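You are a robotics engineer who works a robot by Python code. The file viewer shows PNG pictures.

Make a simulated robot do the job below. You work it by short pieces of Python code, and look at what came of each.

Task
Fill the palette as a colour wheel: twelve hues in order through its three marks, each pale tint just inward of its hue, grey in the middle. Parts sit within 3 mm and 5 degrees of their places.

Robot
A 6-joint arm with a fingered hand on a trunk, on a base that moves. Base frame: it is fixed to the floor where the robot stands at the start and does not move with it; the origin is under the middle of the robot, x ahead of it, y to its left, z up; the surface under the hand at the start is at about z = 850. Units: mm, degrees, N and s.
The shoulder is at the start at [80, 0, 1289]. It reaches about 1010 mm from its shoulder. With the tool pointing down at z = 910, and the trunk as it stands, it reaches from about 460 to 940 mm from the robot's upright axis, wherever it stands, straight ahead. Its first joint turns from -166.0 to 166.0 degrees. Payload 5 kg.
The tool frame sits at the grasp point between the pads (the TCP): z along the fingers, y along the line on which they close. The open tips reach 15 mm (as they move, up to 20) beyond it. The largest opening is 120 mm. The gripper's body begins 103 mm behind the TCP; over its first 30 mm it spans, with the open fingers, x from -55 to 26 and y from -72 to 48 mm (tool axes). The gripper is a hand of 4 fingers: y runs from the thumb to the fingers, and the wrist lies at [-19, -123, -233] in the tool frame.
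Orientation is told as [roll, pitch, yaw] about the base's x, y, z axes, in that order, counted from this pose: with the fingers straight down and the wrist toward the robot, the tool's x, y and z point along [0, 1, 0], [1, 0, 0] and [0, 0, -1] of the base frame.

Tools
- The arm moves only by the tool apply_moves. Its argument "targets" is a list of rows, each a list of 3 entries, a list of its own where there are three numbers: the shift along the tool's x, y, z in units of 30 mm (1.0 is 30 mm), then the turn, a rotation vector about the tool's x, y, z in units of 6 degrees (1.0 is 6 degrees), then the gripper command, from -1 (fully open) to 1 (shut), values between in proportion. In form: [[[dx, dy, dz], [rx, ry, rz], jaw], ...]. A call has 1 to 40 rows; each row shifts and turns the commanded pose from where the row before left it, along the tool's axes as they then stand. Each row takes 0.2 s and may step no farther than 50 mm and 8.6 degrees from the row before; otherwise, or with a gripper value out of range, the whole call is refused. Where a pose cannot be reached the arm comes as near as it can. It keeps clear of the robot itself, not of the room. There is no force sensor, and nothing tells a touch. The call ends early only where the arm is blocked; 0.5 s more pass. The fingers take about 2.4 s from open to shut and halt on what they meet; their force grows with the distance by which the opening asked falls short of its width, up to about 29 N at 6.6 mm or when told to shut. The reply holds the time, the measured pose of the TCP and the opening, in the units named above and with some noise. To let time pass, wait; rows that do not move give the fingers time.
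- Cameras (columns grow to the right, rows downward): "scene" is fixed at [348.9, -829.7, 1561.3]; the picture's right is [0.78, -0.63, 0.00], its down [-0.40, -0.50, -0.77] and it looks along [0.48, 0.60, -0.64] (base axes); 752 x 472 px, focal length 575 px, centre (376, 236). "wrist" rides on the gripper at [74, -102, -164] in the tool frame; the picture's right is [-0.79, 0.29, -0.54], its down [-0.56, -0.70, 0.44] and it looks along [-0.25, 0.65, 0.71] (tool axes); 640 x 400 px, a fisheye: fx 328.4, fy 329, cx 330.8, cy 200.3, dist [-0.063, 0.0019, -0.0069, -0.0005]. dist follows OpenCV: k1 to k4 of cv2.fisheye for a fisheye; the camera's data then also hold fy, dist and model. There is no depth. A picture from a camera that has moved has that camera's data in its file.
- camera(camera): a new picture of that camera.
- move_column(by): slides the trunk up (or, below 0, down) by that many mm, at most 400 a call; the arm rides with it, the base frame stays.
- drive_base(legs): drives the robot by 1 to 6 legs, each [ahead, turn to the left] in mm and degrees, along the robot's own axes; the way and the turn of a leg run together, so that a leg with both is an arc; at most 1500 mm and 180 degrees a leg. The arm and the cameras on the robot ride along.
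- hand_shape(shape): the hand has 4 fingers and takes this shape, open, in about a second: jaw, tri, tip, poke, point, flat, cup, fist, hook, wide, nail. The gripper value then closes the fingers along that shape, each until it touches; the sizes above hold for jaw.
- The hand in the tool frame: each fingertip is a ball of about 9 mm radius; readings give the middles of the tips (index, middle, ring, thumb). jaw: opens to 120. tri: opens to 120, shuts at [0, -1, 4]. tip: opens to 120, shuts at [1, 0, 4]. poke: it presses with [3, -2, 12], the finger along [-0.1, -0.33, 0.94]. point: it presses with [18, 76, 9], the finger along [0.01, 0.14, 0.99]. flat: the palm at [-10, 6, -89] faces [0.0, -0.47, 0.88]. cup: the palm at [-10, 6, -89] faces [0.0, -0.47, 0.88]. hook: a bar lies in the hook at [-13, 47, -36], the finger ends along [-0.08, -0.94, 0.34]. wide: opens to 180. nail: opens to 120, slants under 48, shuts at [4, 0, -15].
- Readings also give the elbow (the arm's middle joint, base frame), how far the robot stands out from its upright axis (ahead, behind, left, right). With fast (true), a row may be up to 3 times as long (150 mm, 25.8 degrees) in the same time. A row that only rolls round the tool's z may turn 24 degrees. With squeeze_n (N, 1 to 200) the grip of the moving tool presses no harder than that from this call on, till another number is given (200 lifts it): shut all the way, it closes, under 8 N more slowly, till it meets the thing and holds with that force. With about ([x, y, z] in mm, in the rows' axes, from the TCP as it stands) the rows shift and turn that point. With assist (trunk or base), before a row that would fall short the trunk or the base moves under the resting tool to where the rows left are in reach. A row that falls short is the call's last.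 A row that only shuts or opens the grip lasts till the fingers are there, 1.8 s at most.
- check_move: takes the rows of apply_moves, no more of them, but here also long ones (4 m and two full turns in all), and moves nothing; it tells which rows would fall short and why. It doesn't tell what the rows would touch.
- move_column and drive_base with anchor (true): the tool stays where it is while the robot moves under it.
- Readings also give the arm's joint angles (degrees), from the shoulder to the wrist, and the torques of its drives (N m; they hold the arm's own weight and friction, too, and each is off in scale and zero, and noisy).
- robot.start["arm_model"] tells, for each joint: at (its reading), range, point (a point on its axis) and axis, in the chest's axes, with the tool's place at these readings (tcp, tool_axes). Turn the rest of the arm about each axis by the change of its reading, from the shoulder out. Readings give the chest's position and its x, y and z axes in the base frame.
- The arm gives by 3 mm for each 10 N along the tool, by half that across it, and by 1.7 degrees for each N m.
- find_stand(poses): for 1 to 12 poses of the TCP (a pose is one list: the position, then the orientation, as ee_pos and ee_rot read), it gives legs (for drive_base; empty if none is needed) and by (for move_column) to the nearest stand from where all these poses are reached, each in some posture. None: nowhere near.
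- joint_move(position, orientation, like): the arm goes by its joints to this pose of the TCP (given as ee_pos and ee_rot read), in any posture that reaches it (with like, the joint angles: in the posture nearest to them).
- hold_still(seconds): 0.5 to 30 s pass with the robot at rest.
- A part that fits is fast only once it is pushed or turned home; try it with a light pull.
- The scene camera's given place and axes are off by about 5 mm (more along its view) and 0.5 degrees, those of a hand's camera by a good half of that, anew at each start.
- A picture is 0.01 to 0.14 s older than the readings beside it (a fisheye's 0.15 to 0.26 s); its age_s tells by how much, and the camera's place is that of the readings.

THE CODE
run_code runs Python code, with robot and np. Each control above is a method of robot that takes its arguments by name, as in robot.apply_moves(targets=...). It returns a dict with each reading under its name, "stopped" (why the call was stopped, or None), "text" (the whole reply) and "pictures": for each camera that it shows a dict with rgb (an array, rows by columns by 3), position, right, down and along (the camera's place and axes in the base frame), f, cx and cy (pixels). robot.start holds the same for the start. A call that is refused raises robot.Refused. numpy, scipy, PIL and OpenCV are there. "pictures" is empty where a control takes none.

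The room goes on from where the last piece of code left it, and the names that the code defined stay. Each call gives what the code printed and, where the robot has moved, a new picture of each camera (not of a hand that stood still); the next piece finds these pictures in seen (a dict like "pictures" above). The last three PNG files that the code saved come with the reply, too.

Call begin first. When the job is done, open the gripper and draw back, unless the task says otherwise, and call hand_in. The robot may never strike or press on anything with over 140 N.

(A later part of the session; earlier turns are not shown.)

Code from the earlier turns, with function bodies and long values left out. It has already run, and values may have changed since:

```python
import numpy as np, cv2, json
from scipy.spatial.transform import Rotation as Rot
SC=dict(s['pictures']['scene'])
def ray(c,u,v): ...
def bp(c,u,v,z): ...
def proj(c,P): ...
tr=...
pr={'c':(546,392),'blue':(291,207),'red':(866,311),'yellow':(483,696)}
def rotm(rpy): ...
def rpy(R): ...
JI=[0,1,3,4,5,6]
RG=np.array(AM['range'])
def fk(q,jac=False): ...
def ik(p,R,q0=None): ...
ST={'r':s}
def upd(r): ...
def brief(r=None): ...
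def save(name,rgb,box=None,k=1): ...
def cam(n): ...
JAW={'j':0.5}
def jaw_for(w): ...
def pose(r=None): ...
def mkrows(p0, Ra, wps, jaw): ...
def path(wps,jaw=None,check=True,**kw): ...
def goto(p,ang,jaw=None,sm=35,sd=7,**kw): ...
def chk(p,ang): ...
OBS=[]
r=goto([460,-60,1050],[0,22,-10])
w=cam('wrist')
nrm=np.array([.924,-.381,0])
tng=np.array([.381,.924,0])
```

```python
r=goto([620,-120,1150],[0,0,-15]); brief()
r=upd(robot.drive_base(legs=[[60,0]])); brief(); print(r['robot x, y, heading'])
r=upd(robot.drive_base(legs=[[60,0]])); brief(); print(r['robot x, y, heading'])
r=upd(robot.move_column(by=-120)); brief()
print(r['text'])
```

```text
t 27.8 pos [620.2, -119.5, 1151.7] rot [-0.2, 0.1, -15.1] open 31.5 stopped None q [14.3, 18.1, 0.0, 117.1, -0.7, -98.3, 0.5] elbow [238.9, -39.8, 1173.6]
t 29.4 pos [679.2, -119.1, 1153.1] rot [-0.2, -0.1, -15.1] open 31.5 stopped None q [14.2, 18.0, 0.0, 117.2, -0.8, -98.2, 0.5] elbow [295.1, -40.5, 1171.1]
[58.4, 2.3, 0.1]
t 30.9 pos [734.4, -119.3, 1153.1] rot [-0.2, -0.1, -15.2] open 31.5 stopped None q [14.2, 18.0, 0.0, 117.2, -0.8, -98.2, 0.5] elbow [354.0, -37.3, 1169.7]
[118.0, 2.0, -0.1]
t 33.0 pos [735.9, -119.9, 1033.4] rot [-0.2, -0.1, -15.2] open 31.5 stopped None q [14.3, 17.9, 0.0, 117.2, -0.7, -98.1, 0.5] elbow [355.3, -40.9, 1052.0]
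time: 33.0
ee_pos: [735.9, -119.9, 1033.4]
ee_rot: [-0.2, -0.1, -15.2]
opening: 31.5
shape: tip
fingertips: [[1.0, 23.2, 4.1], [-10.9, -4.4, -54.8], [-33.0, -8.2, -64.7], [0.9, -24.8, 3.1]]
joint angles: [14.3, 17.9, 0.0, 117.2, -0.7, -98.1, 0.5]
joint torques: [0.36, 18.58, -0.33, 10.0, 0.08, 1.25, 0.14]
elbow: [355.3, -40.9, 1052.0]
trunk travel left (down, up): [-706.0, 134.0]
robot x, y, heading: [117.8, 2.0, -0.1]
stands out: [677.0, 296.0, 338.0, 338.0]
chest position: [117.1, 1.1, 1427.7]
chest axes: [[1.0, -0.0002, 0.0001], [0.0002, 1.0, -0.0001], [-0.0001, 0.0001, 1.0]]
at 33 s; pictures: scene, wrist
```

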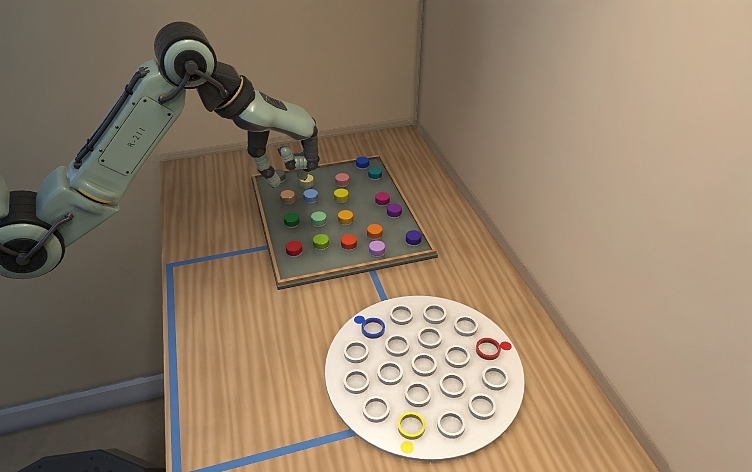

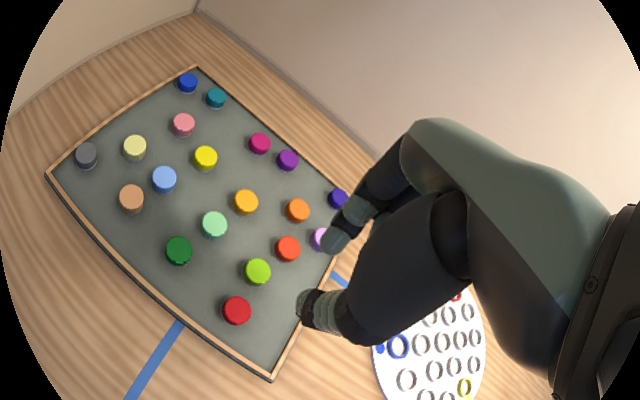

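```python
CH=np.array([118,1.5,0.])
def feas(p,yaw,chz,q0=None,tilt=(0,0)):
    p=np.array(p,float)
    rel=p-CH-np.array([0,0,chz])
    az=np.degrees(np.arctan2(rel[1],rel[0]-80))
    q0=np.array([-az,45,0,85,0,-90,0.])
    q,e=ik(rel,rotm([tilt[0],tilt[1],yaw]),q0)
    m=min(min(q[i]-RG[i][0],RG[i][1]-q[i]) for i in JI)
    el=fk(q,True)[3][2]+CH+np.array([0,0,chz])
    return e,m,q,el
pts={'blue':(1013,44),'teal':(1009,-7),'grey':(839,114),'red':(736,-108),'indigo':(928,-224),'palfar':(830,-520),'palc':(748,-450),'palnear':(665,-385)}
for chz in [1290,1330,1370]:
    print('chest',chz)
    for k,(x,y) in pts.items():
        ok=[];els=[]
        for yaw in range(-120,91,10):
            good=True
            for z in [875,940]:
                e,m,q,el=feas([x,y,z],yaw,chz)
                if e>1 or m<3 or q[3]<20: good=False
                if z==875: el0=el
            if good: ok.append(yaw); els.append(el0)
        els=np.array(els)
        print(' ',k,(min(ok),max(ok)) if ok else None, 'elbow zmin',els[:,2].min().round() if ok else '', 'a max',(els@nrm).max().round() if ok else '')
```

```text
chest 1290
  blue (-40, 30) elbow zmin 1081.0 a max 538.0
  teal (-50, 30) elbow zmin 1073.0 a max 547.0
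  grey (-60, 90) elbow zmin 948.0 a max 485.0
  red (-50, 30) elbow zmin 908.0 a max 371.0
  indigo (-90, 40) elbow zmin 1022.0 a max 564.0
  palfar (-80, -10) elbow zmin 1085.0 a max 549.0
  palc (-120, 40) elbow zmin 982.0 a max 523.0
  palnear (-90, 20) elbow zmin 928.0 a max 408.0
chest 1330
  blue (-30, 20) elbow zmin 1119.0 a max 525.0
  teal (-40, 20) elbow zmin 1110.0 a max 532.0
  grey (-70, 90) elbow zmin 979.0 a max 480.0
  red (-60, 50) elbow zmin 941.0 a max 387.0
  indigo (-80, 30) elbow zmin 1055.0 a max 543.0
  palfar (-70, -20) elbow zmin 1124.0 a max 537.0
  palc (-120, 30) elbow zmin 1013.0 a max 520.0
  palnear (-100, 30) elbow zmin 960.0 a max 413.0
chest 1370
  blue (-20, 10) elbow zmin 1167.0 a max 518.0
  teal (-30, 10) elbow zmin 1155.0 a max 523.0
  grey (-80, 90) elbow zmin 1012.0 a max 478.0
  red (-70, 60) elbow zmin 976.0 a max 394.0
  indigo (-80, 20) elbow zmin 1090.0 a max 537.0
  palfar (-60, -40) elbow zmin 1175.0 a max 534.0
  palc (-120, 30) elbow zmin 1047.0 a max 523.0
  palnear (-110, 50) elbow zmin 993.0 a max 442.0
at 33 s; pictures: none, as the robot has not moved
```

```python
r=goto([760,-120,1130],[0,0,-15])
r=upd(robot.move_column(by=-105)); brief(); print(r['chest position'])
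p_,R_=pose()
CMD={'p':p_,'R':R_}
HIST=[]
def path(wps,jaw=None,log=True,**kw):
    if jaw is not None: JAW['j']=jaw
    rows=mkrows(CMD['p'],CMD['R'],wps,JAW['j'])
    while rows:
        r=upd(robot.apply_moves(targets=rows[:40],**kw)); rows=rows[40:]
        if r['stopped'] or 'short' in r['text']: 
            print('STOPPED',r['text']); raise RuntimeError('stopped')
    CMD['p']=np.array(wps[-1][0],float);CMD['R']=wps[-1][1]
    if log: HIST.append((CMD['p'].copy(),CMD['R'].copy(),)+pose(r))
    return r
def err(r=None):
    p,R=pose(r)
    return np.r_[p-CMD['p'],np.degrees(Rot.from_matrix(R@CMD['R'].T).as_rotvec())].round(2)
def okpose(p,ang,chz=1323):
    ang=[0,0,ang] if np.ndim(ang)==0 else ang
    e,m,q,el=feas(p,ang[2],chz,tilt=ang[:2]); return e<1 and m>3 and q[3]>15
OBS=[]
def snap(wait=0.5):
    if wait: r=upd(robot.hold_still(seconds=wait))
    c=cam('wrist'); o=dict(cam=c,cmd=(CMD['p'].copy(),CMD['R'].copy()),meas=pose(),r=ST['r'])
    return o
views=[([780,-150,1000],[0,0,-15]),([820,-200,960],[0,0,-30]),([860,-120,950],[0,0,-10]),([900,-60,950],[0,0,-20]),([800,-60,960],[0,0,-40]),([780,-100,960],[0,0,20]),([900,-250,960],[0,0,-60])]
for p,a in views:
    if not okpose(p,a): print('skip',p,a); continue
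    goto(p,a); e1=err(); o=snap(); OBS.append(o); print(p,a,e1,err(),ST['r']['chest position'])
def mosaic(ims,n=2):
    ims=list(ims)
    while len(ims)%n: ims.append(np.zeros_like(ims[0]))
    return np.vstack([np.hstack(ims[i:i+n]) for i in range(0,len(ims),n)])
save('a.png',mosaic([o['cam']['rgb'] for o in OBS]))
```

```text
t 35.7 pos [757.8, -118.6, 1025.6] rot [-0.2, -0.1, -15.2] open 31.5 stopped None q [13.4, 30.1, 0.0, 117.8, -1.3, -110.9, 0.8] elbow [427.8, -54.2, 989.9]
[116.0, -1.2, 1322.7]
[780, -150, 1000] [0, 0, -15] [ 0.8   0.5  -1.1   0.61  0.36  0.3 ] [ 0.6   0.7  -1.    0.46  0.19  0.3 ] [116.4, -1.3, 1322.7]
[820, -200, 960] [0, 0, -30] [ 0.2  -1.3  -3.5   0.19  0.12  0.3 ] [ 0.4  -1.4  -3.7   0.19  0.12  0.3 ] [116.2, -1.2, 1322.7]
[860, -120, 950] [0, 0, -10] [-0.5   1.4  -3.1   0.43  0.13  0.4 ] [-0.4   1.3  -3.2   0.35  0.24  0.3 ] [116.3, -1.4, 1322.7]
[900, -60, 950] [0, 0, -20] [ 4.3   1.9  -2.    0.17  0.47  0.6 ] [ 4.1   1.7  -1.6   0.23  0.34  0.6 ] [116.1, -0.0, 1323.0]
[800, -60, 960] [0, 0, -40] [ 2.9  -1.6   0.1   0.44 -0.1   0.4 ] [ 2.7  -1.5   0.1   0.27  0.17  0.3 ] [116.5, -0.3, 1323.6]
[780, -100, 960] [0, 0, 20] [ 0.7  -0.4  -2.    0.03 -0.09  0.4 ] [ 0.7  -0.3  -1.9   0.06  0.13  0.2 ] [116.3, -0.4, 1323.6]
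[900, -250, 960] [0, 0, -60] [ 2.1   0.   -3.9   0.43  0.25 -0.  ] [ 2.    0.2  -3.9   0.21  0.24  0.  ] [116.3, -0.3, 1323.6]
at 50 s; pictures: scene, wrist, a.png
```

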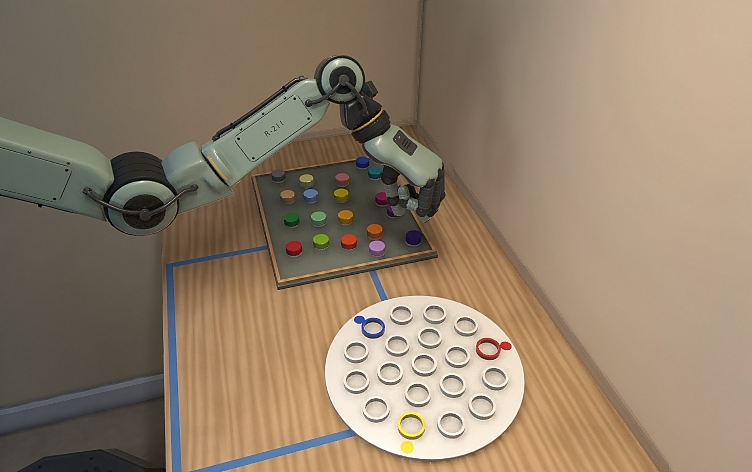

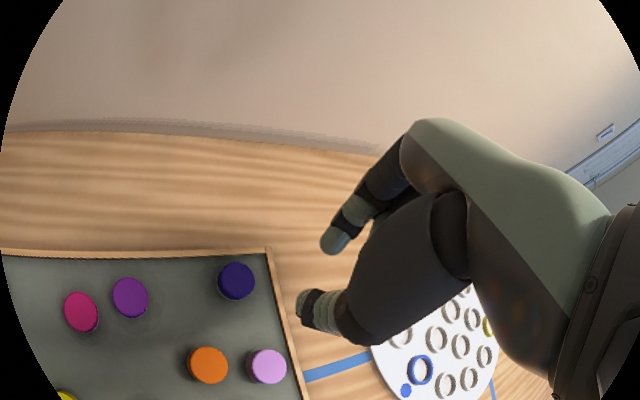

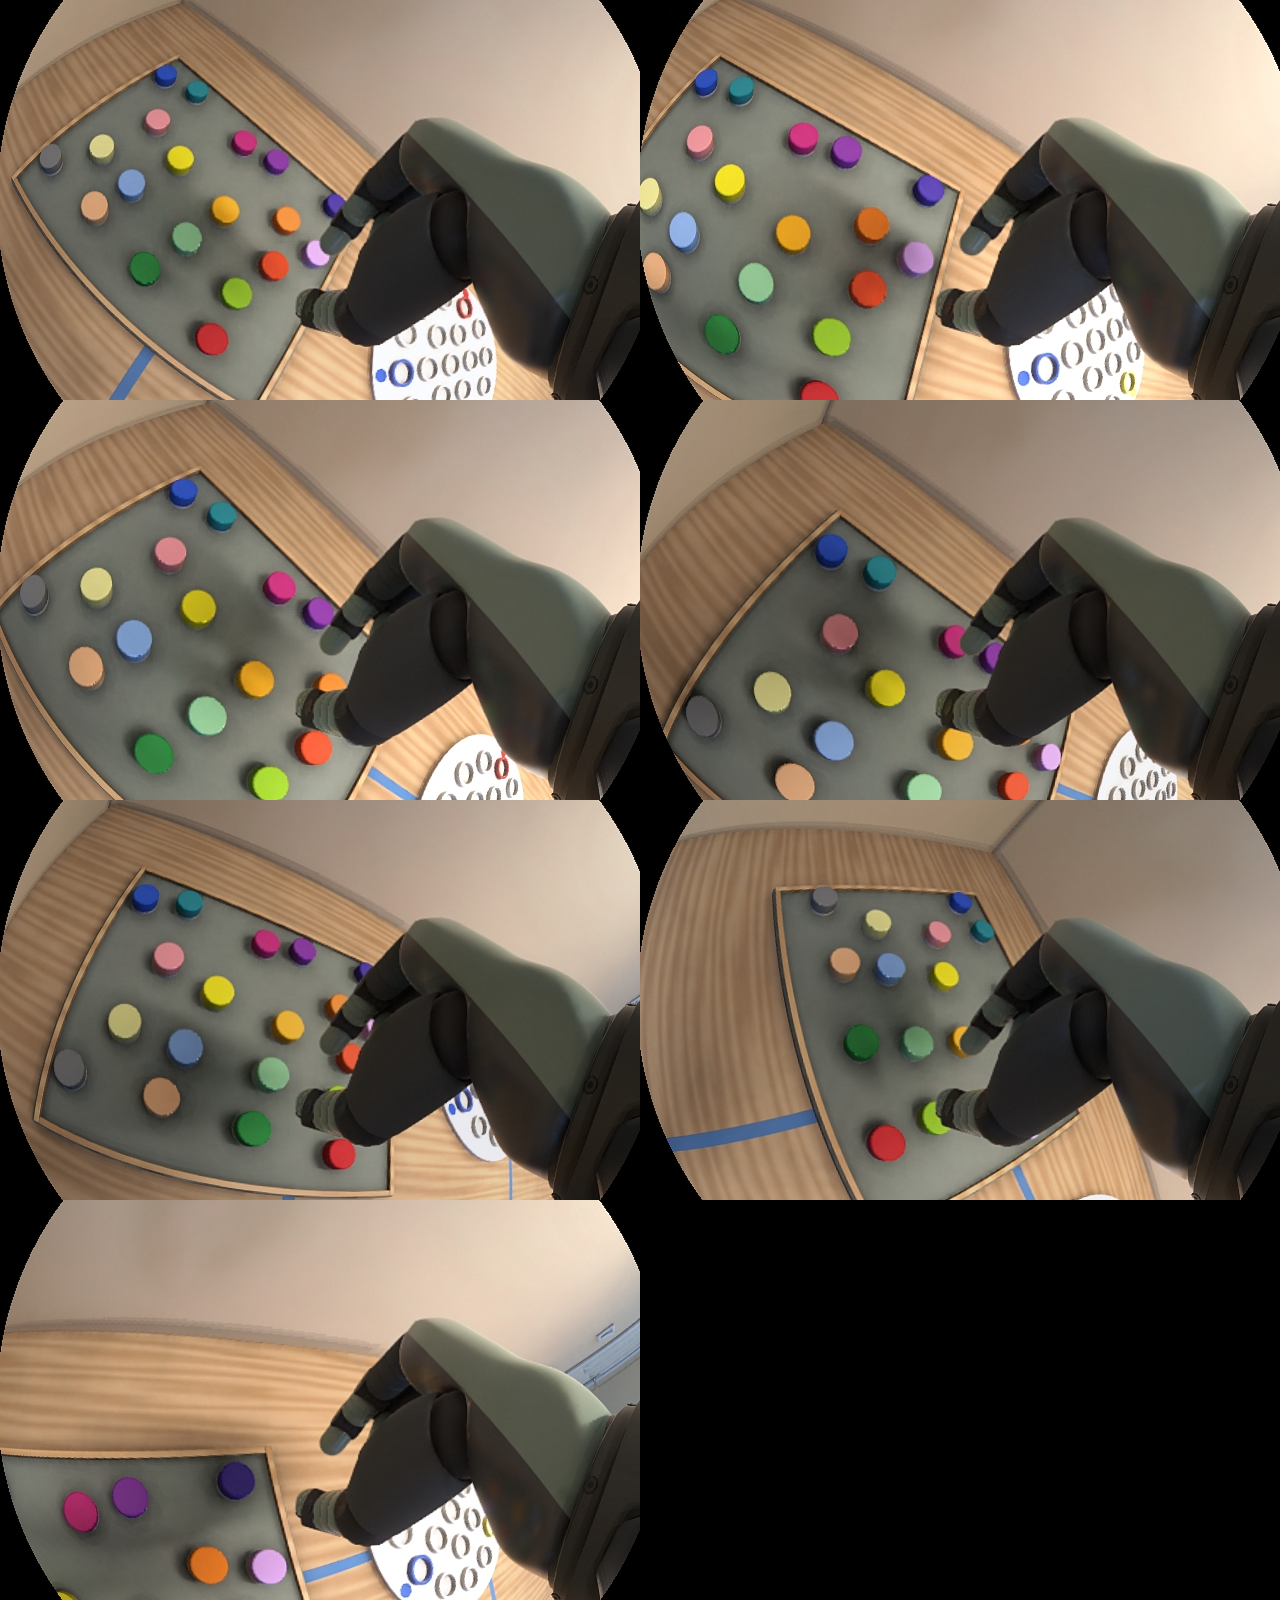

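```python
def viewpose(tgt,yaw,z,off=(21,94)):
    c,s_=np.cos(np.radians(yaw)),np.sin(np.radians(yaw))
    return [tgt[0]-(c*off[0]-s_*off[1]),tgt[1]-(s_*off[0]+c*off[1]),z]
PC=(748,-450)
views=[(viewpose(PC,-40,980),[0,0,-40]),(viewpose(PC,-80,960),[0,0,-80]),(viewpose(PC,-60,930,(10,110)),[0,0,-60]),(viewpose(PC,-20,940,(10,100)),[0,0,-20]),(viewpose(PC,0,960,(30,90)),[0,0,0]),
 (viewpose(PC,-40,960,(-20,90)),[0,15,-40]),(viewpose(PC,-40,960,(60,100)),[0,-15,-40]),(viewpose(PC,-40,960,(10,110)),[15,0,-40]),(viewpose(PC,-40,960,(10,90)),[-15,0,-40]),(viewpose((780,-330),-50,1020),[0,0,-50])]
n0=len(OBS)
for p,a in views:
    if not okpose(p,a): print('skip',p,a); continue
    goto(p,a); o=snap(); OBS.append(o); print(np.round(p),a,err(),ST['r']['chest position'])
save('a.png',mosaic([o['cam']['rgb'] for o in OBS[n0:]]))
```

```text
[ 671. -509.  980.] [0, 0, -40] [ 2.11 -3.19 -3.4   0.15 -0.13  0.1 ] [116.1, -0.0, 1322.1]
[ 652. -446.  960.] [0, 0, -80] [ 2.12  0.44 -2.    0.41 -0.03  0.2 ] [116.0, -0.1, 1322.1]
[ 648. -496.  930.] [0, 0, -60] [ 3.16  0.54 -2.5   0.04  0.14  0.2 ] [116.0, -0.1, 1322.1]
[ 704. -541.  940.] [0, 0, -20] [-0.5   0.35 -3.6   0.07  0.19  0.2 ] [115.2, -0.6, 1323.6]
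[ 718. -540.  960.] [0, 0, 0] [ 0.   0.1 -2.   0.2  0.4 -0. ] [115.3, -0.8, 1323.6]
[ 705. -532.  960.] [0, 15, -40] [ 1.53  0.3  -2.9   0.2   0.09  0.27] [115.3, -0.7, 1323.6]
[ 638. -488.  960.] [0, -15, -40] [ 2.24  0.94 -1.9   0.26  0.31  0.1 ] [115.4, -0.8, 1323.6]
[ 670. -528.  960.] [15, 0, -40] [ 2.47  0.34 -1.9   0.28  0.03  0.4 ] [115.3, -0.7, 1323.6]
[ 682. -513.  960.] [-15, 0, -40] [ 4.11 -0.08 -2.    0.13  0.15  0.5 ] [115.3, -0.7, 1323.6]
[ 694. -374. 1020.] [0, 0, -50] [ 3.21 -1.96 -1.4   0.24  0.33  0.5 ] [115.2, -0.5, 1323.6]
at 70 s; pictures: scene, wrist, a.png
```

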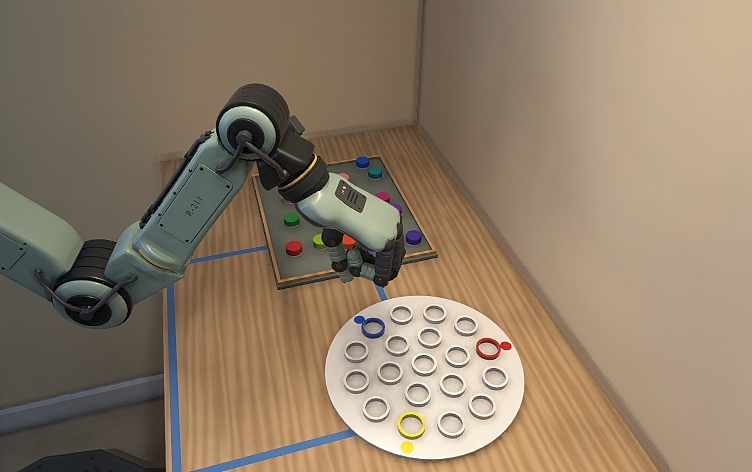

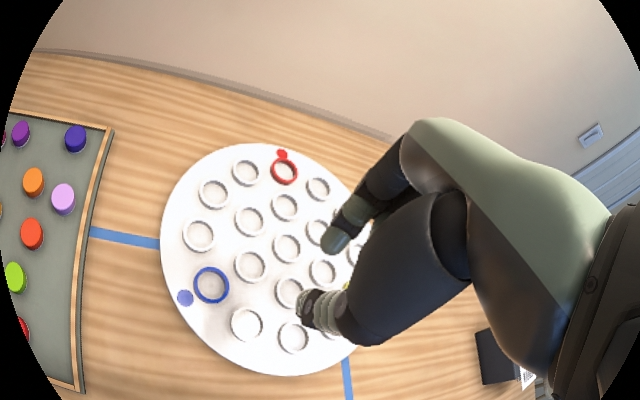

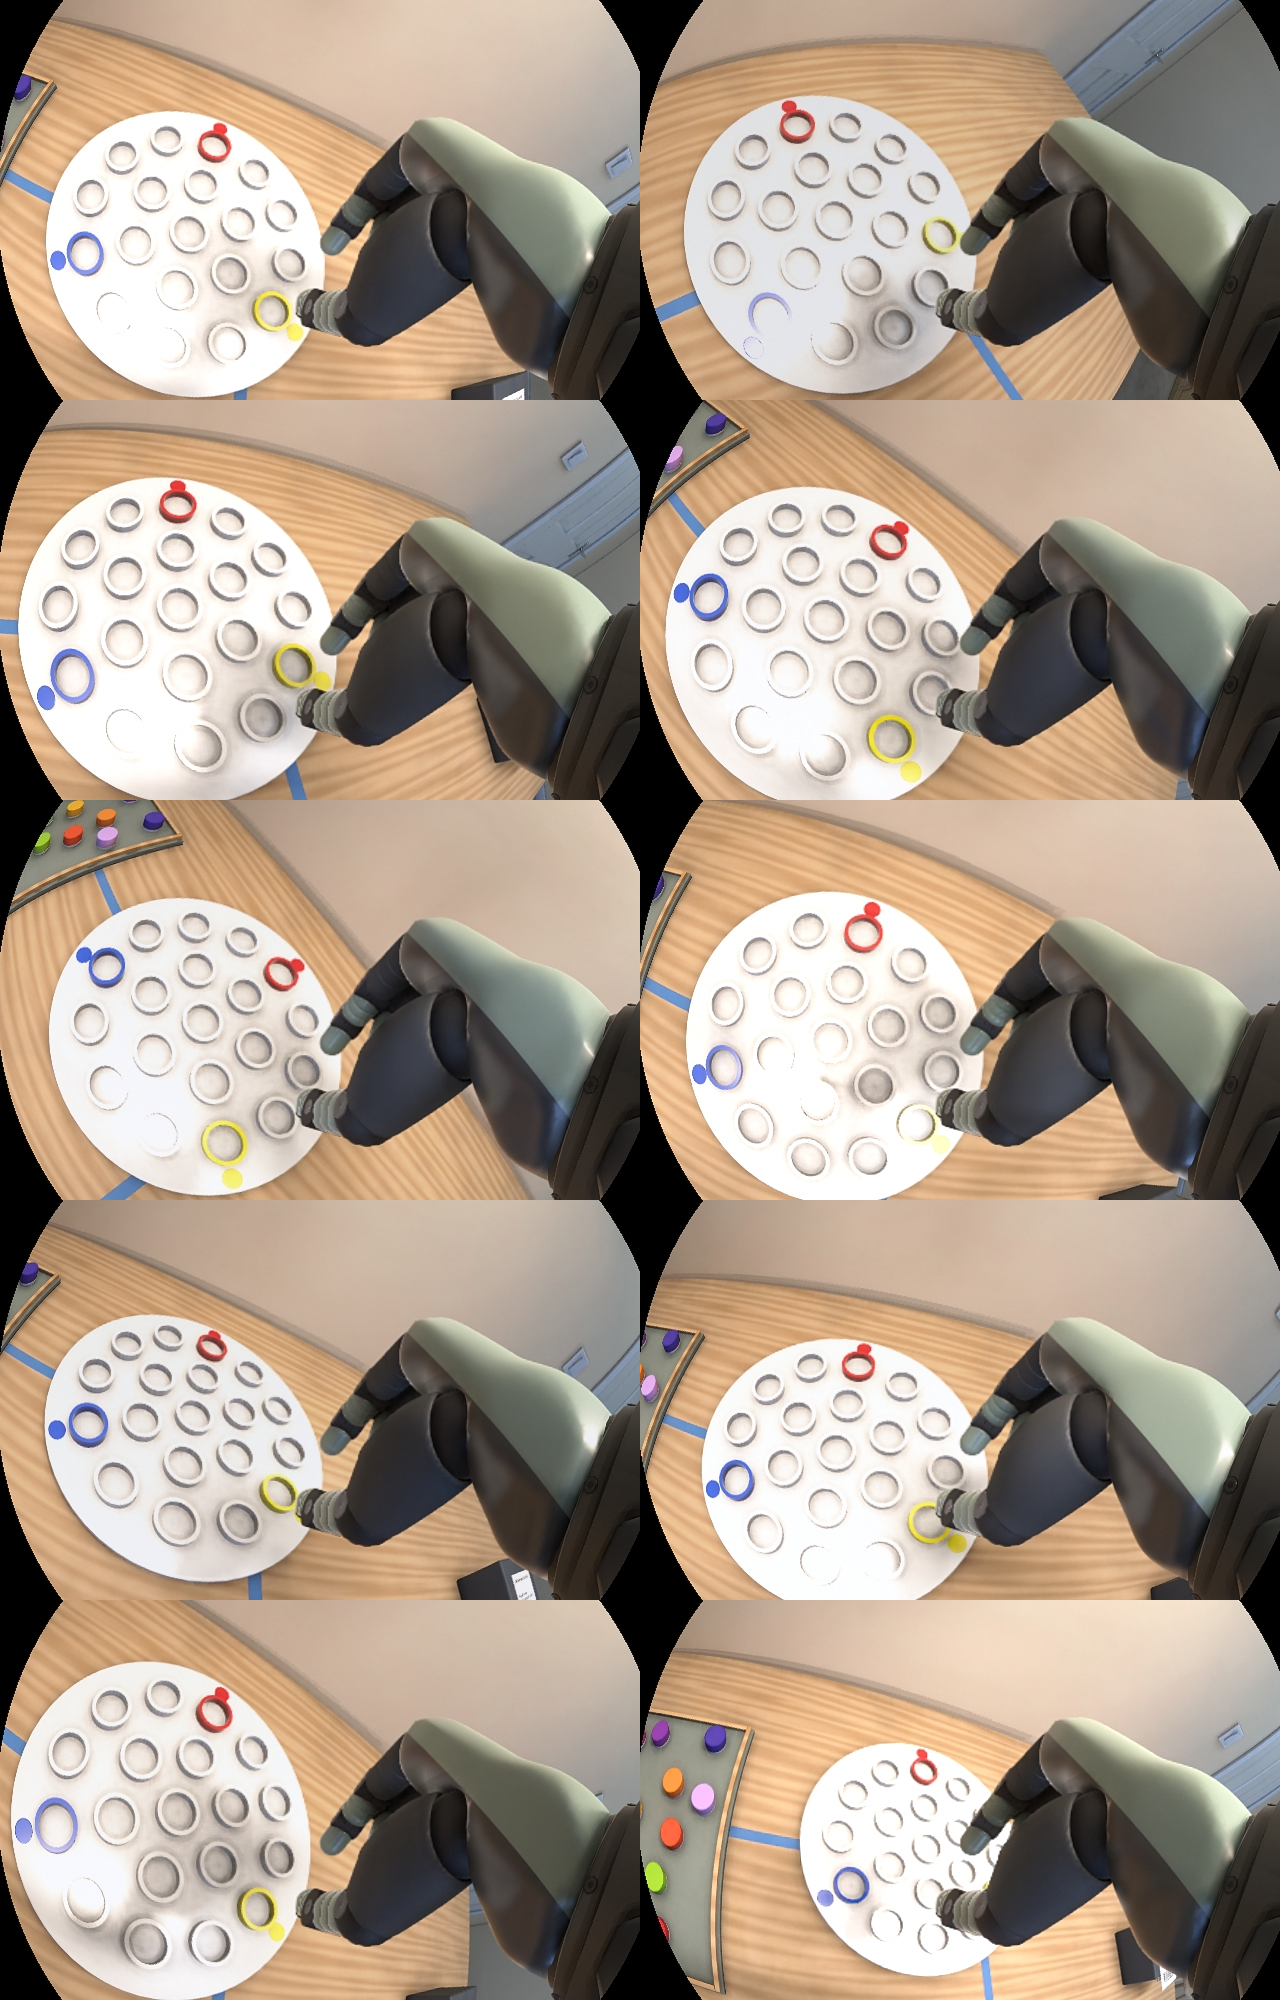

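```python
save('a.png',OBS[2]['cam']['rgb'],(60,70,350,260),5)
save('b.png',OBS[n0+2]['cam']['rgb'],(60,70,340,300),5)
save('c.png',OBS[n0+6]['cam']['rgb'],(440,340,560,400),8)
```

```text
at 70 s; pictures: a.png, b.png, c.png
```

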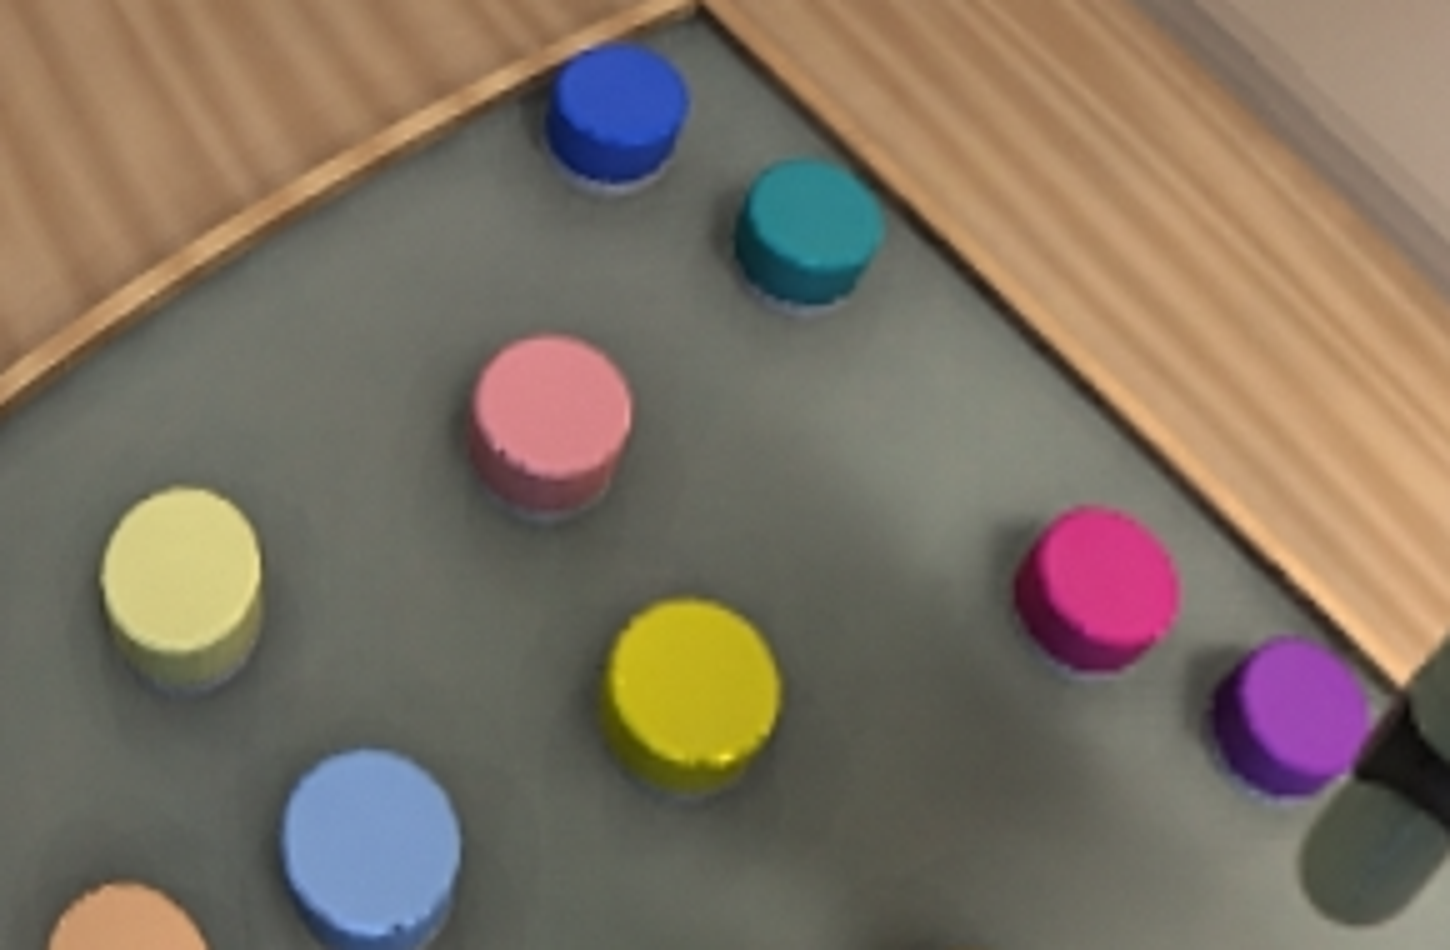

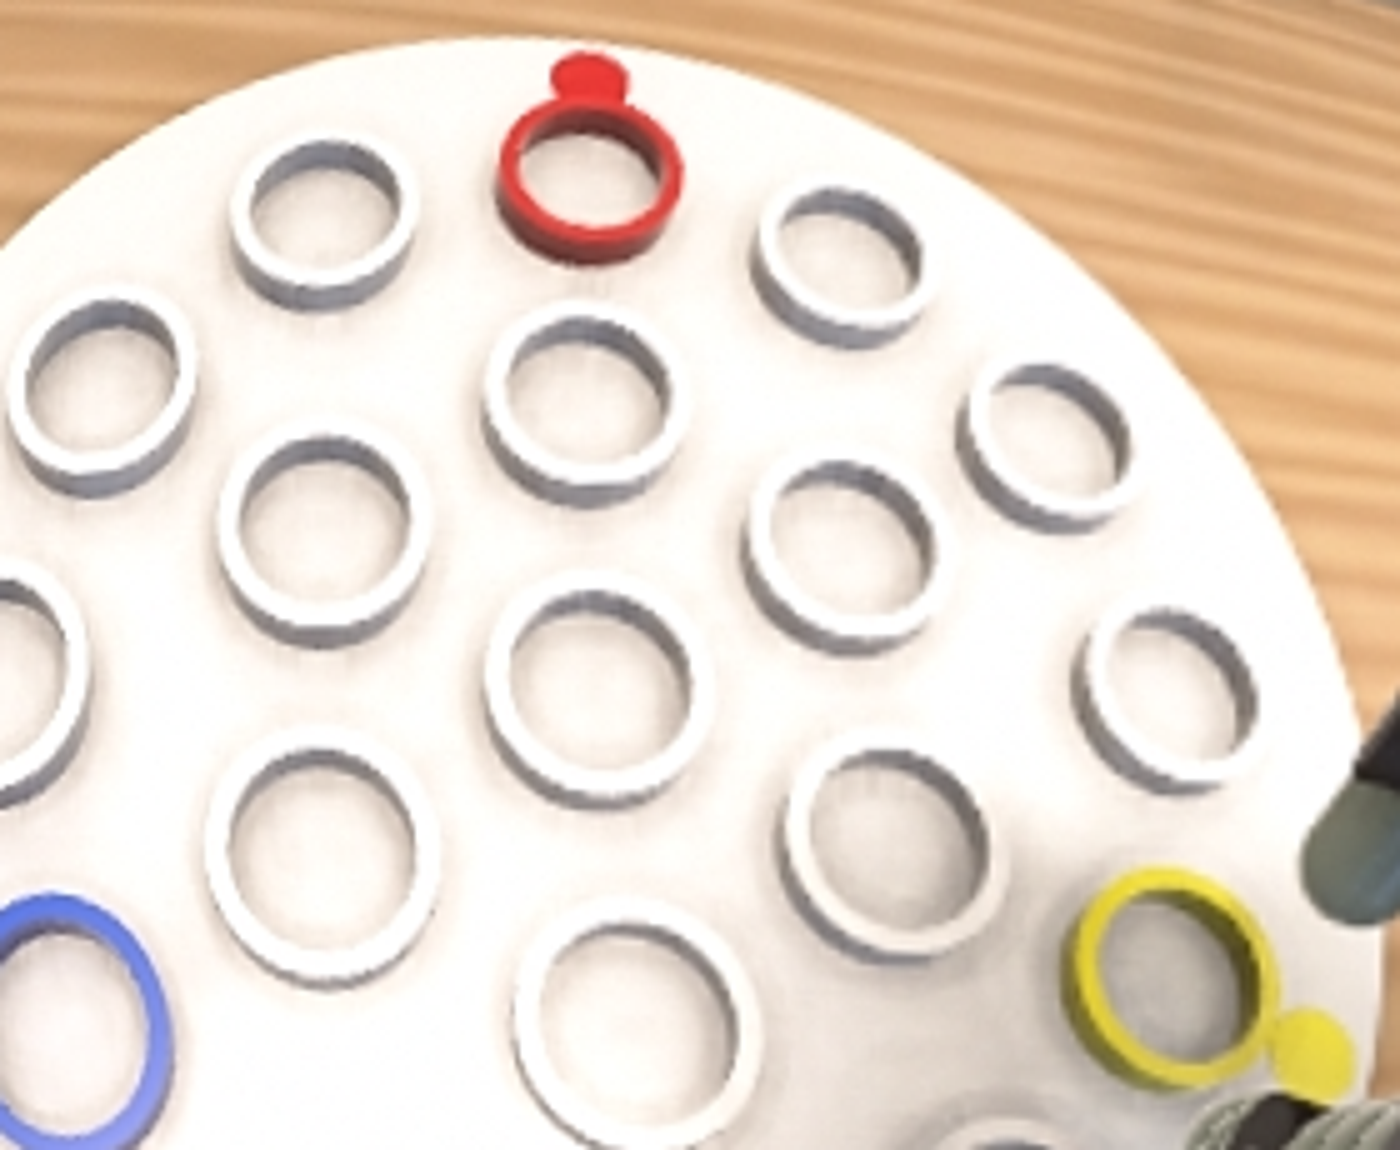

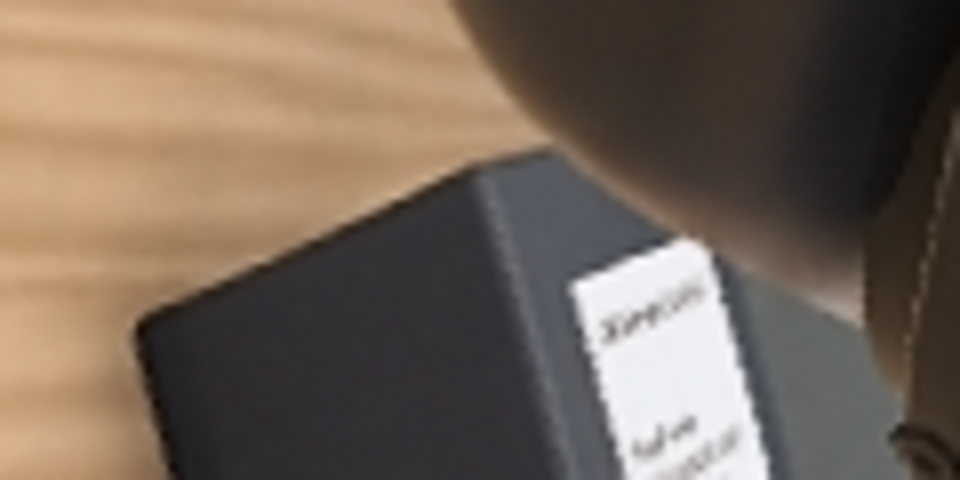

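```python
from scipy.ndimage import map_coordinates, gaussian_filter
from scipy.optimize import least_squares
HE=[]
for o in OBS:
    p,R=o['meas'];c=o['cam']
    Rc=np.array([c['right'],c['down'],c['along']]).T
    HE.append(np.r_[R.T@(c['position']-p),Rot.from_matrix(R.T@Rc).as_rotvec()])
HE=np.array(HE);print(HE.mean(0),HE.std(0))
HE0=HE.mean(0)
WI={k:OBS[0]['cam'][k] for k in ['f','fy','cx','cy','dist','model']}
def mkcam(p,R,he):
    Rc=R@Rot.from_rotvec(he[3:]).as_matrix()
    return dict(WI,position=p+R@he[:3],right=Rc[:,0],down=Rc[:,1],along=Rc[:,2])
def rect(rgb,c,x0,x1,y0,y1,z,res=0.5):
    # image: up = +x, left = +y
    xs=np.arange(x1,x0,-res);ys=np.arange(y1,y0,-res)
    X,Y=np.meshgrid(xs,ys,indexing='ij')
    uv=proj(c,np.stack([X,Y,np.full_like(X,z)],-1)).astype(np.float32)
    return cv2.remap(rgb,uv[...,0],uv[...,1],cv2.INTER_CUBIC)
PARTS={k:bp(SC,240+(u+.5)/6-.5,140+(v+.5)/6-.5,875) for k,(u,v) in tr.items()}
ims=[]
for i in [0,2,4,5]:
    o=OBS[i];im=rect(o['cam']['rgb'],o['cam'],680,1080,-280,170,875,0.6).copy()
    for k,P in PARTS.items(): cv2.circle(im,(int((170-P[1])/.6),int((1080-P[0])/.6)),25,(255,255,255),1)
    ims.append(im)
save('a.png',mosaic(ims))
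ims=[]
for i in [0,2,4,6]:
    o=OBS[n0+i];im=rect(o['cam']['rgb'],o['cam'],590,910,-610,-290,862,0.5).copy()
    for k,(u,v) in pr.items():
        P=bp(SC,315+(u+.5)/5-.5,285+(v+.5)/5-.5,862);cv2.circle(im,(int((-290-P[1])/.5),int((910-P[0])/.5)),30,(0,0,0),1)
    ims.append(im)
save('b.png',mosaic(ims))
```

```text
[  73.1640696  -101.66750033 -164.84124499   -0.60794093    0.84008331
    2.45297579] [0.79965371 0.60734283 0.70028794 0.00163949 0.00191758 0.0014628 ]
at 70 s; pictures: a.png, b.png
```

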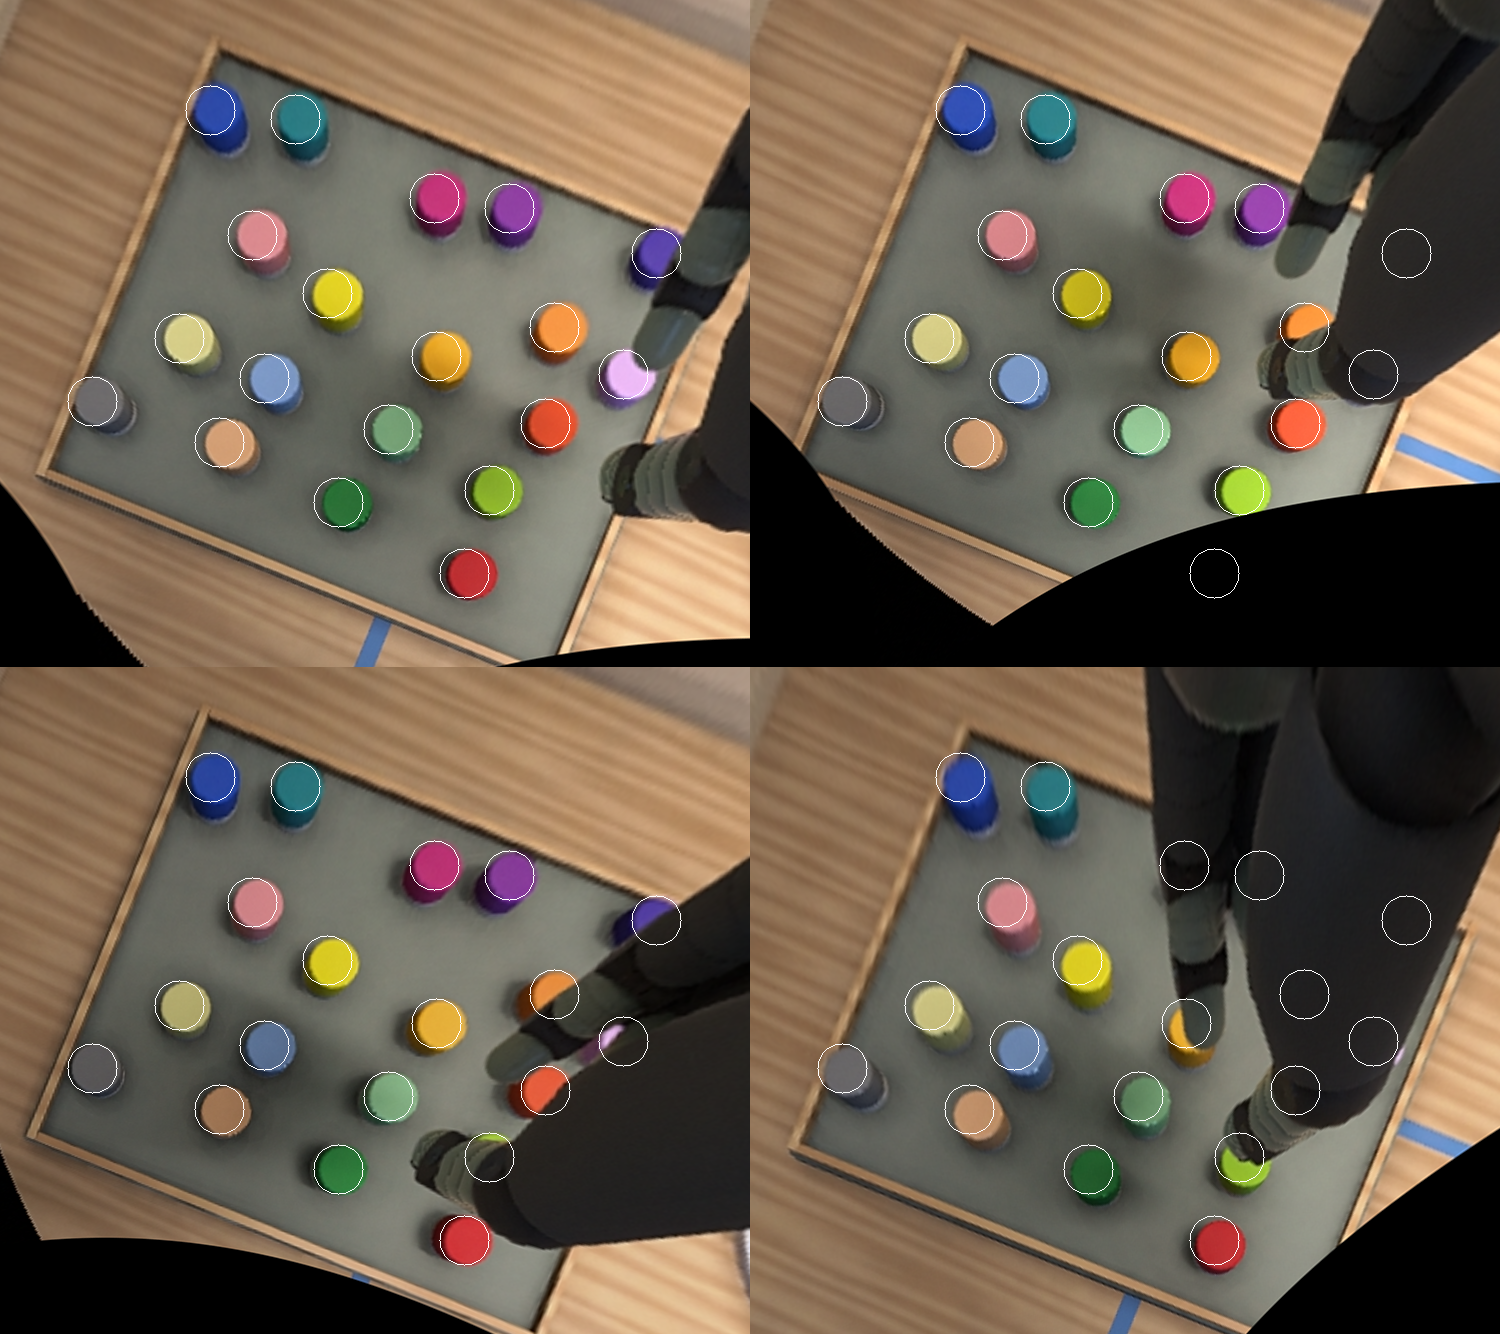

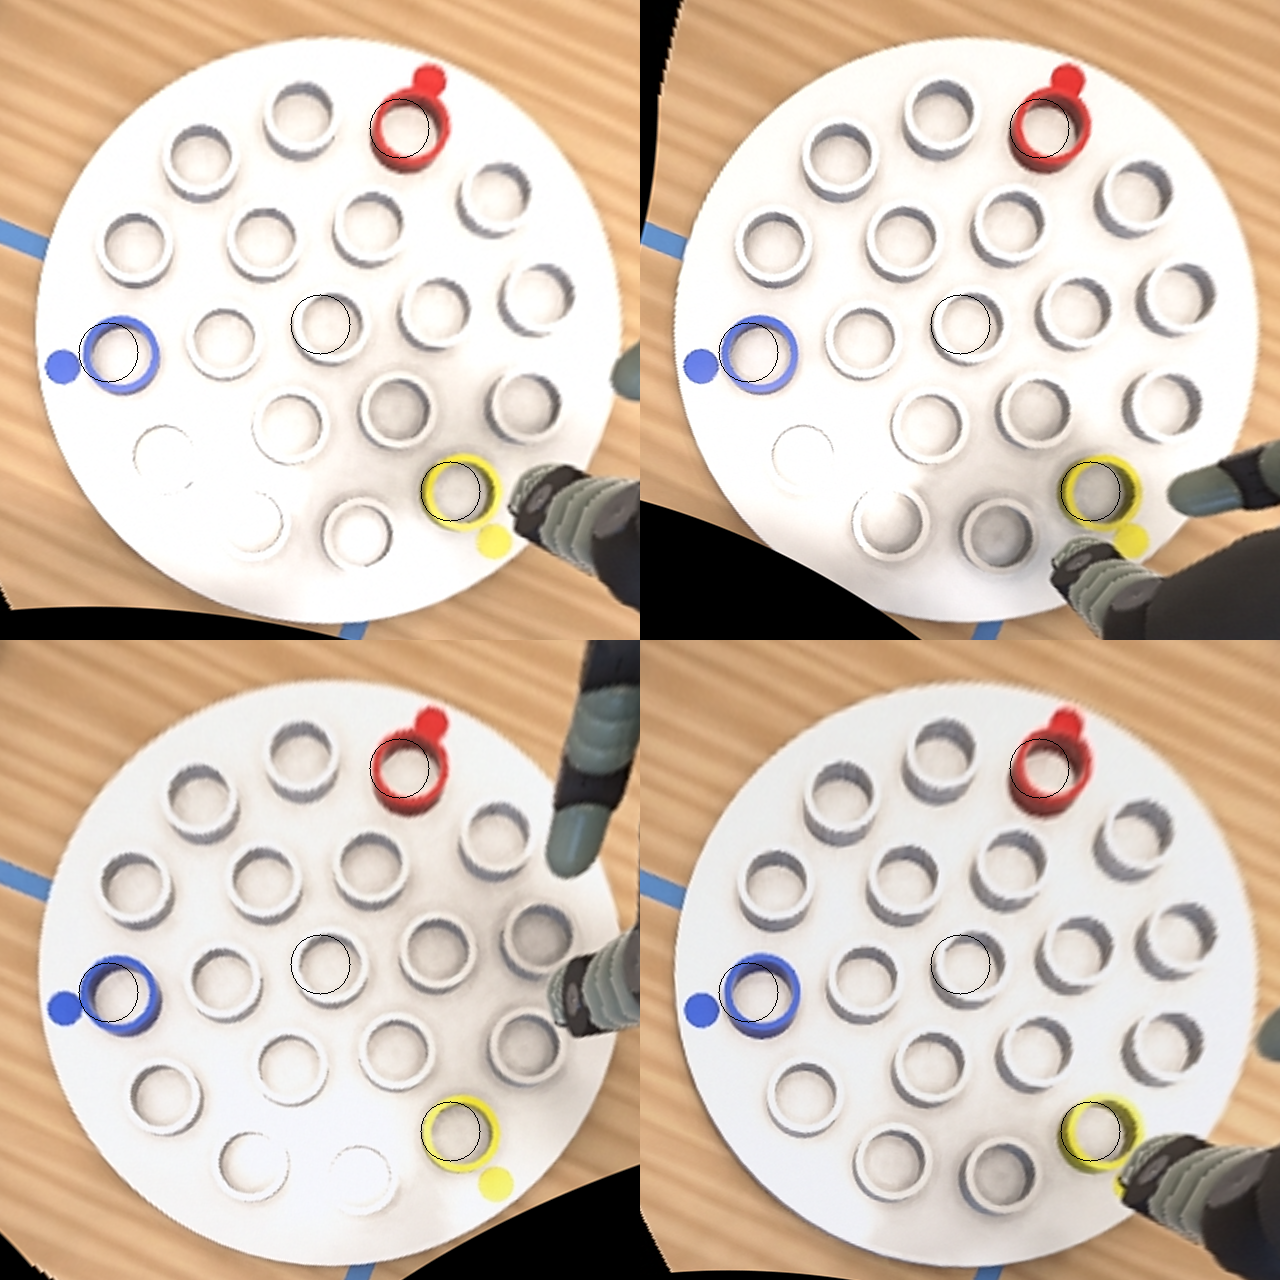

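```python
from scipy.sparse import lil_matrix
HM=np.zeros((400,640),np.uint8)
cv2.fillPoly(HM,[np.array([(425,110),(398,128),(355,175),(312,240),(320,262),(335,262),(338,280),(292,284),(290,320),(345,352),(385,350),(470,295),(500,360),(545,385),(545,400),(640,400),(640,195),(590,185),(545,158),(450,112)])],1)
yy,xx=np.mgrid[:400,:640]
VM=(np.hypot(xx-330.8,yy-200.3)<322)&(xx>3)&(yy>3)&(xx<636)&(yy<396)
MASK=VM&(HM==0)
def prep(rgb):
    return [gaussian_filter(rgb[...,i].astype(np.float32),0.5) for i in range(3)]
def circ(C,r,th): return np.stack([C[0]+r*np.cos(th),C[1]+r*np.sin(th),np.full_like(th,C[2])],-1)
def edges(chs,c,C,r,mode,rng=3.0,n=36,mask=MASK,ths=None,ming=4):
    # mode: 'col' any colour edge, +1 brighter outside, -1 brighter inside
    th=np.linspace(0,2*np.pi,n,endpoint=False) if ths is None else ths
    if len(th)==0: return np.zeros(0),np.zeros((0,2)),np.zeros((0,2)),np.zeros(0)
    uv=proj(c,circ(C,r,th)); t=proj(c,circ(C,r,th+1e-3))-uv; t/=np.linalg.norm(t,axis=1)[:,None]
    nn=np.stack([t[:,1],-t[:,0]],-1); out=proj(c,circ(C,r+0.1,th))-uv
    nn*=np.sign((nn*out).sum(1))[:,None]
    ss=np.arange(-rng-0.5,rng+0.51,0.25)
    P=uv[:,None]+nn[:,None]*ss[None,:,None]
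    H,W=mask.shape
    ok=np.ones(len(th),bool)
    for j in (0,len(ss)//2,-1):
        x=np.round(P[:,j,0]).astype(int);y=np.round(P[:,j,1]).astype(int)
        ok&=(x>=0)&(x<W)&(y>=0)&(y<H)&mask[np.clip(y,0,H-1),np.clip(x,0,W-1)]
    V=0
    for dt in (-0.6,0,0.6):
        Q=P+t[:,None]*dt
        V=V+np.stack([map_coordinates(ch,[Q[...,1],Q[...,0]],order=1,mode='nearest') for ch in chs],-1)/3
    G=V[:,4:]-V[:,:-4]; s2=ss[2:-2]
    g=np.linalg.norm(G,axis=-1)/1.73 if mode=='col' else mode*G.mean(-1)
    g=gaussian_filter(g,(0,1.0),mode='nearest')
    i=np.argmax(g,1); ok&=(i>0)&(i<len(s2)-1); i=np.clip(i,1,len(s2)-2); a=np.arange(len(th))
    g0,g1,g2=g[a,i-1],g[a,i],g[a,i+1]; ok&=g1>ming
    d=s2[i]+0.25*0.5*(g0-g2)/np.minimum(g0-2*g1+g2,-1e-6)
    return th[ok],(uv+nn*d[:,None])[ok],nn[ok],g1[ok]
for o in OBS: o['chs']=prep(o['cam']['rgb'])
def campose_tool(c,he=None):
    he=HE0 if he is None else he
    Rc=np.array([c['right'],c['down'],c['along']]).T
    Rc=Rot.from_matrix(Rc).as_matrix()
    R=Rc@Rot.from_rotvec(he[3:]).as_matrix().T
    return c['position']-R@he[:3],R
for o in OBS: o['ct']=campose_tool(o['cam'])
# palette model
PAL=dict(c=np.array([745.,-455.]),a0=np.degrees(np.arctan2(-40,100.)),Ro=106.,Ri=53.,zr=863.,zf=855.,rin=15.3,rout=19.,Rd=145.)
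def ringxy(P=None):
    P=P or PAL; out=[P['c']]
    for k in range(6): a=np.radians(P['a0']-60*k); out.append(P['c']+P['Ri']*np.array([np.cos(a),np.sin(a)]))
    for k in range(12): a=np.radians(P['a0']-30*k); out.append(P['c']+P['Ro']*np.array([np.cos(a),np.sin(a)]))
    return np.array(out)
def local_fit(chs,c,C,r,mode,rngs=(5,3,2),mask=MASK):
    C=np.array(C,float)
    for rg in rngs:
        th,uv,nn,g=edges(chs,c,C,r,mode,rg,mask=mask)
        if len(th)<16: return None
        f=lambda x:((proj(c,circ([x[0],x[1],C[2]],r,th))-uv)*nn).sum(1)
        so=least_squares(f,C[:2],loss='cauchy',f_scale=0.5); C[:2]=so.x
    return C,np.median(np.abs(so.fun)),len(th)
def search(chs,c,C,r,mode,span=6,step=1.0,mask=MASK):
    th=np.linspace(0,2*np.pi,32,endpoint=False);best=(-1e9,None)
    d=np.arange(-span,span+.01,step);D=np.stack(np.meshgrid(d,d,[0.]),-1).reshape(-1,3)
    A=proj(c,circ(C,r-0.8,th)[None]+D[:,None]);B=proj(c,circ(C,r+0.8,th)[None]+D[:,None])
    S=lambda Q:np.stack([map_coordinates(ch,[Q[...,1],Q[...,0]],order=1,mode='nearest') for ch in chs],-1)
    G=S(B)-S(A); g=np.linalg.norm(G,axis=-1) if mode=='col' else mode*G.mean(-1)
    g=np.sign(g)*np.sqrt(np.abs(g))
    return np.array(C)+D[np.argmax(g.mean(1))]
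for k in PARTS:
    res=[]
    for o in OBS[:n0]:
        uv=proj(o['cam'],circ(PARTS[k],20,np.linspace(0,6.28,12)))
        if not all(0<=u<640 and 0<=v<400 and MASK[int(v),int(u)] for u,v in uv): continue
        C=search(o['chs'],o['cam'],PARTS[k],15,'col'); f=local_fit(o['chs'],o['cam'],C,15,'col',(2,2))
        if f: res.append(f[0])
    res=np.array(res); print(k,len(res),res.mean(0).round(1),res.std(0).round(1)); PARTS[k]=res.mean(0)
```

```text
grey 5 [839.2 112.  875. ] [1.  0.5 0. ]
t_yellow 5 [876.1  57.9 875. ] [1.  0.6 0. ]
t_red 6 [938.3  13.9 875. ] [1.1 0.6 0. ]
blue 6 [1014.    39.9  875. ] [1.3 0.4 0. ]
teal 6 [1009.3  -10.5  875. ] [1.1 0.7 0. ]
t_orange 4 [813.1  33.4 875. ] [1.  0.8 0. ]
t_blue 6 [852.3   6.3 875. ] [1.  0.6 0. ]
yellow 6 [902.6 -31.3 875. ] [1.1 0.7 0. ]
magenta 5 [961.8 -94.2 875. ] [0.5 1.2 0. ]
violet 4 [ 955.3 -139.8  875. ] [0.6 1.6 0. ]
green 5 [778. -37. 875.] [0.9 0.9 0. ]
t_green 5 [821.6 -67.2 875. ] [1.  0.7 0. ]
amber 4 [865.8 -96.4 875. ] [0.3 1.  0. ]
orange 3 [ 883.3 -167.3  875. ] [0.2 0.6 0. ]
indigo 2 [ 928.6 -227.6  875. ] [0.1 0.6 0. ]
red 2 [ 734.5 -112.9  875. ] [1.1 0.5 0. ]
lime 2 [ 785.7 -128.   875. ] [0.  0.5 0. ]
vermilion 2 [ 826.  -161.2  875. ] [0.1 0.5 0. ]
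t_violet 3 [ 855.6 -207.5  875. ] [0.1 1.2 0. ]
at 70 s; pictures: none, as the robot has not moved
```

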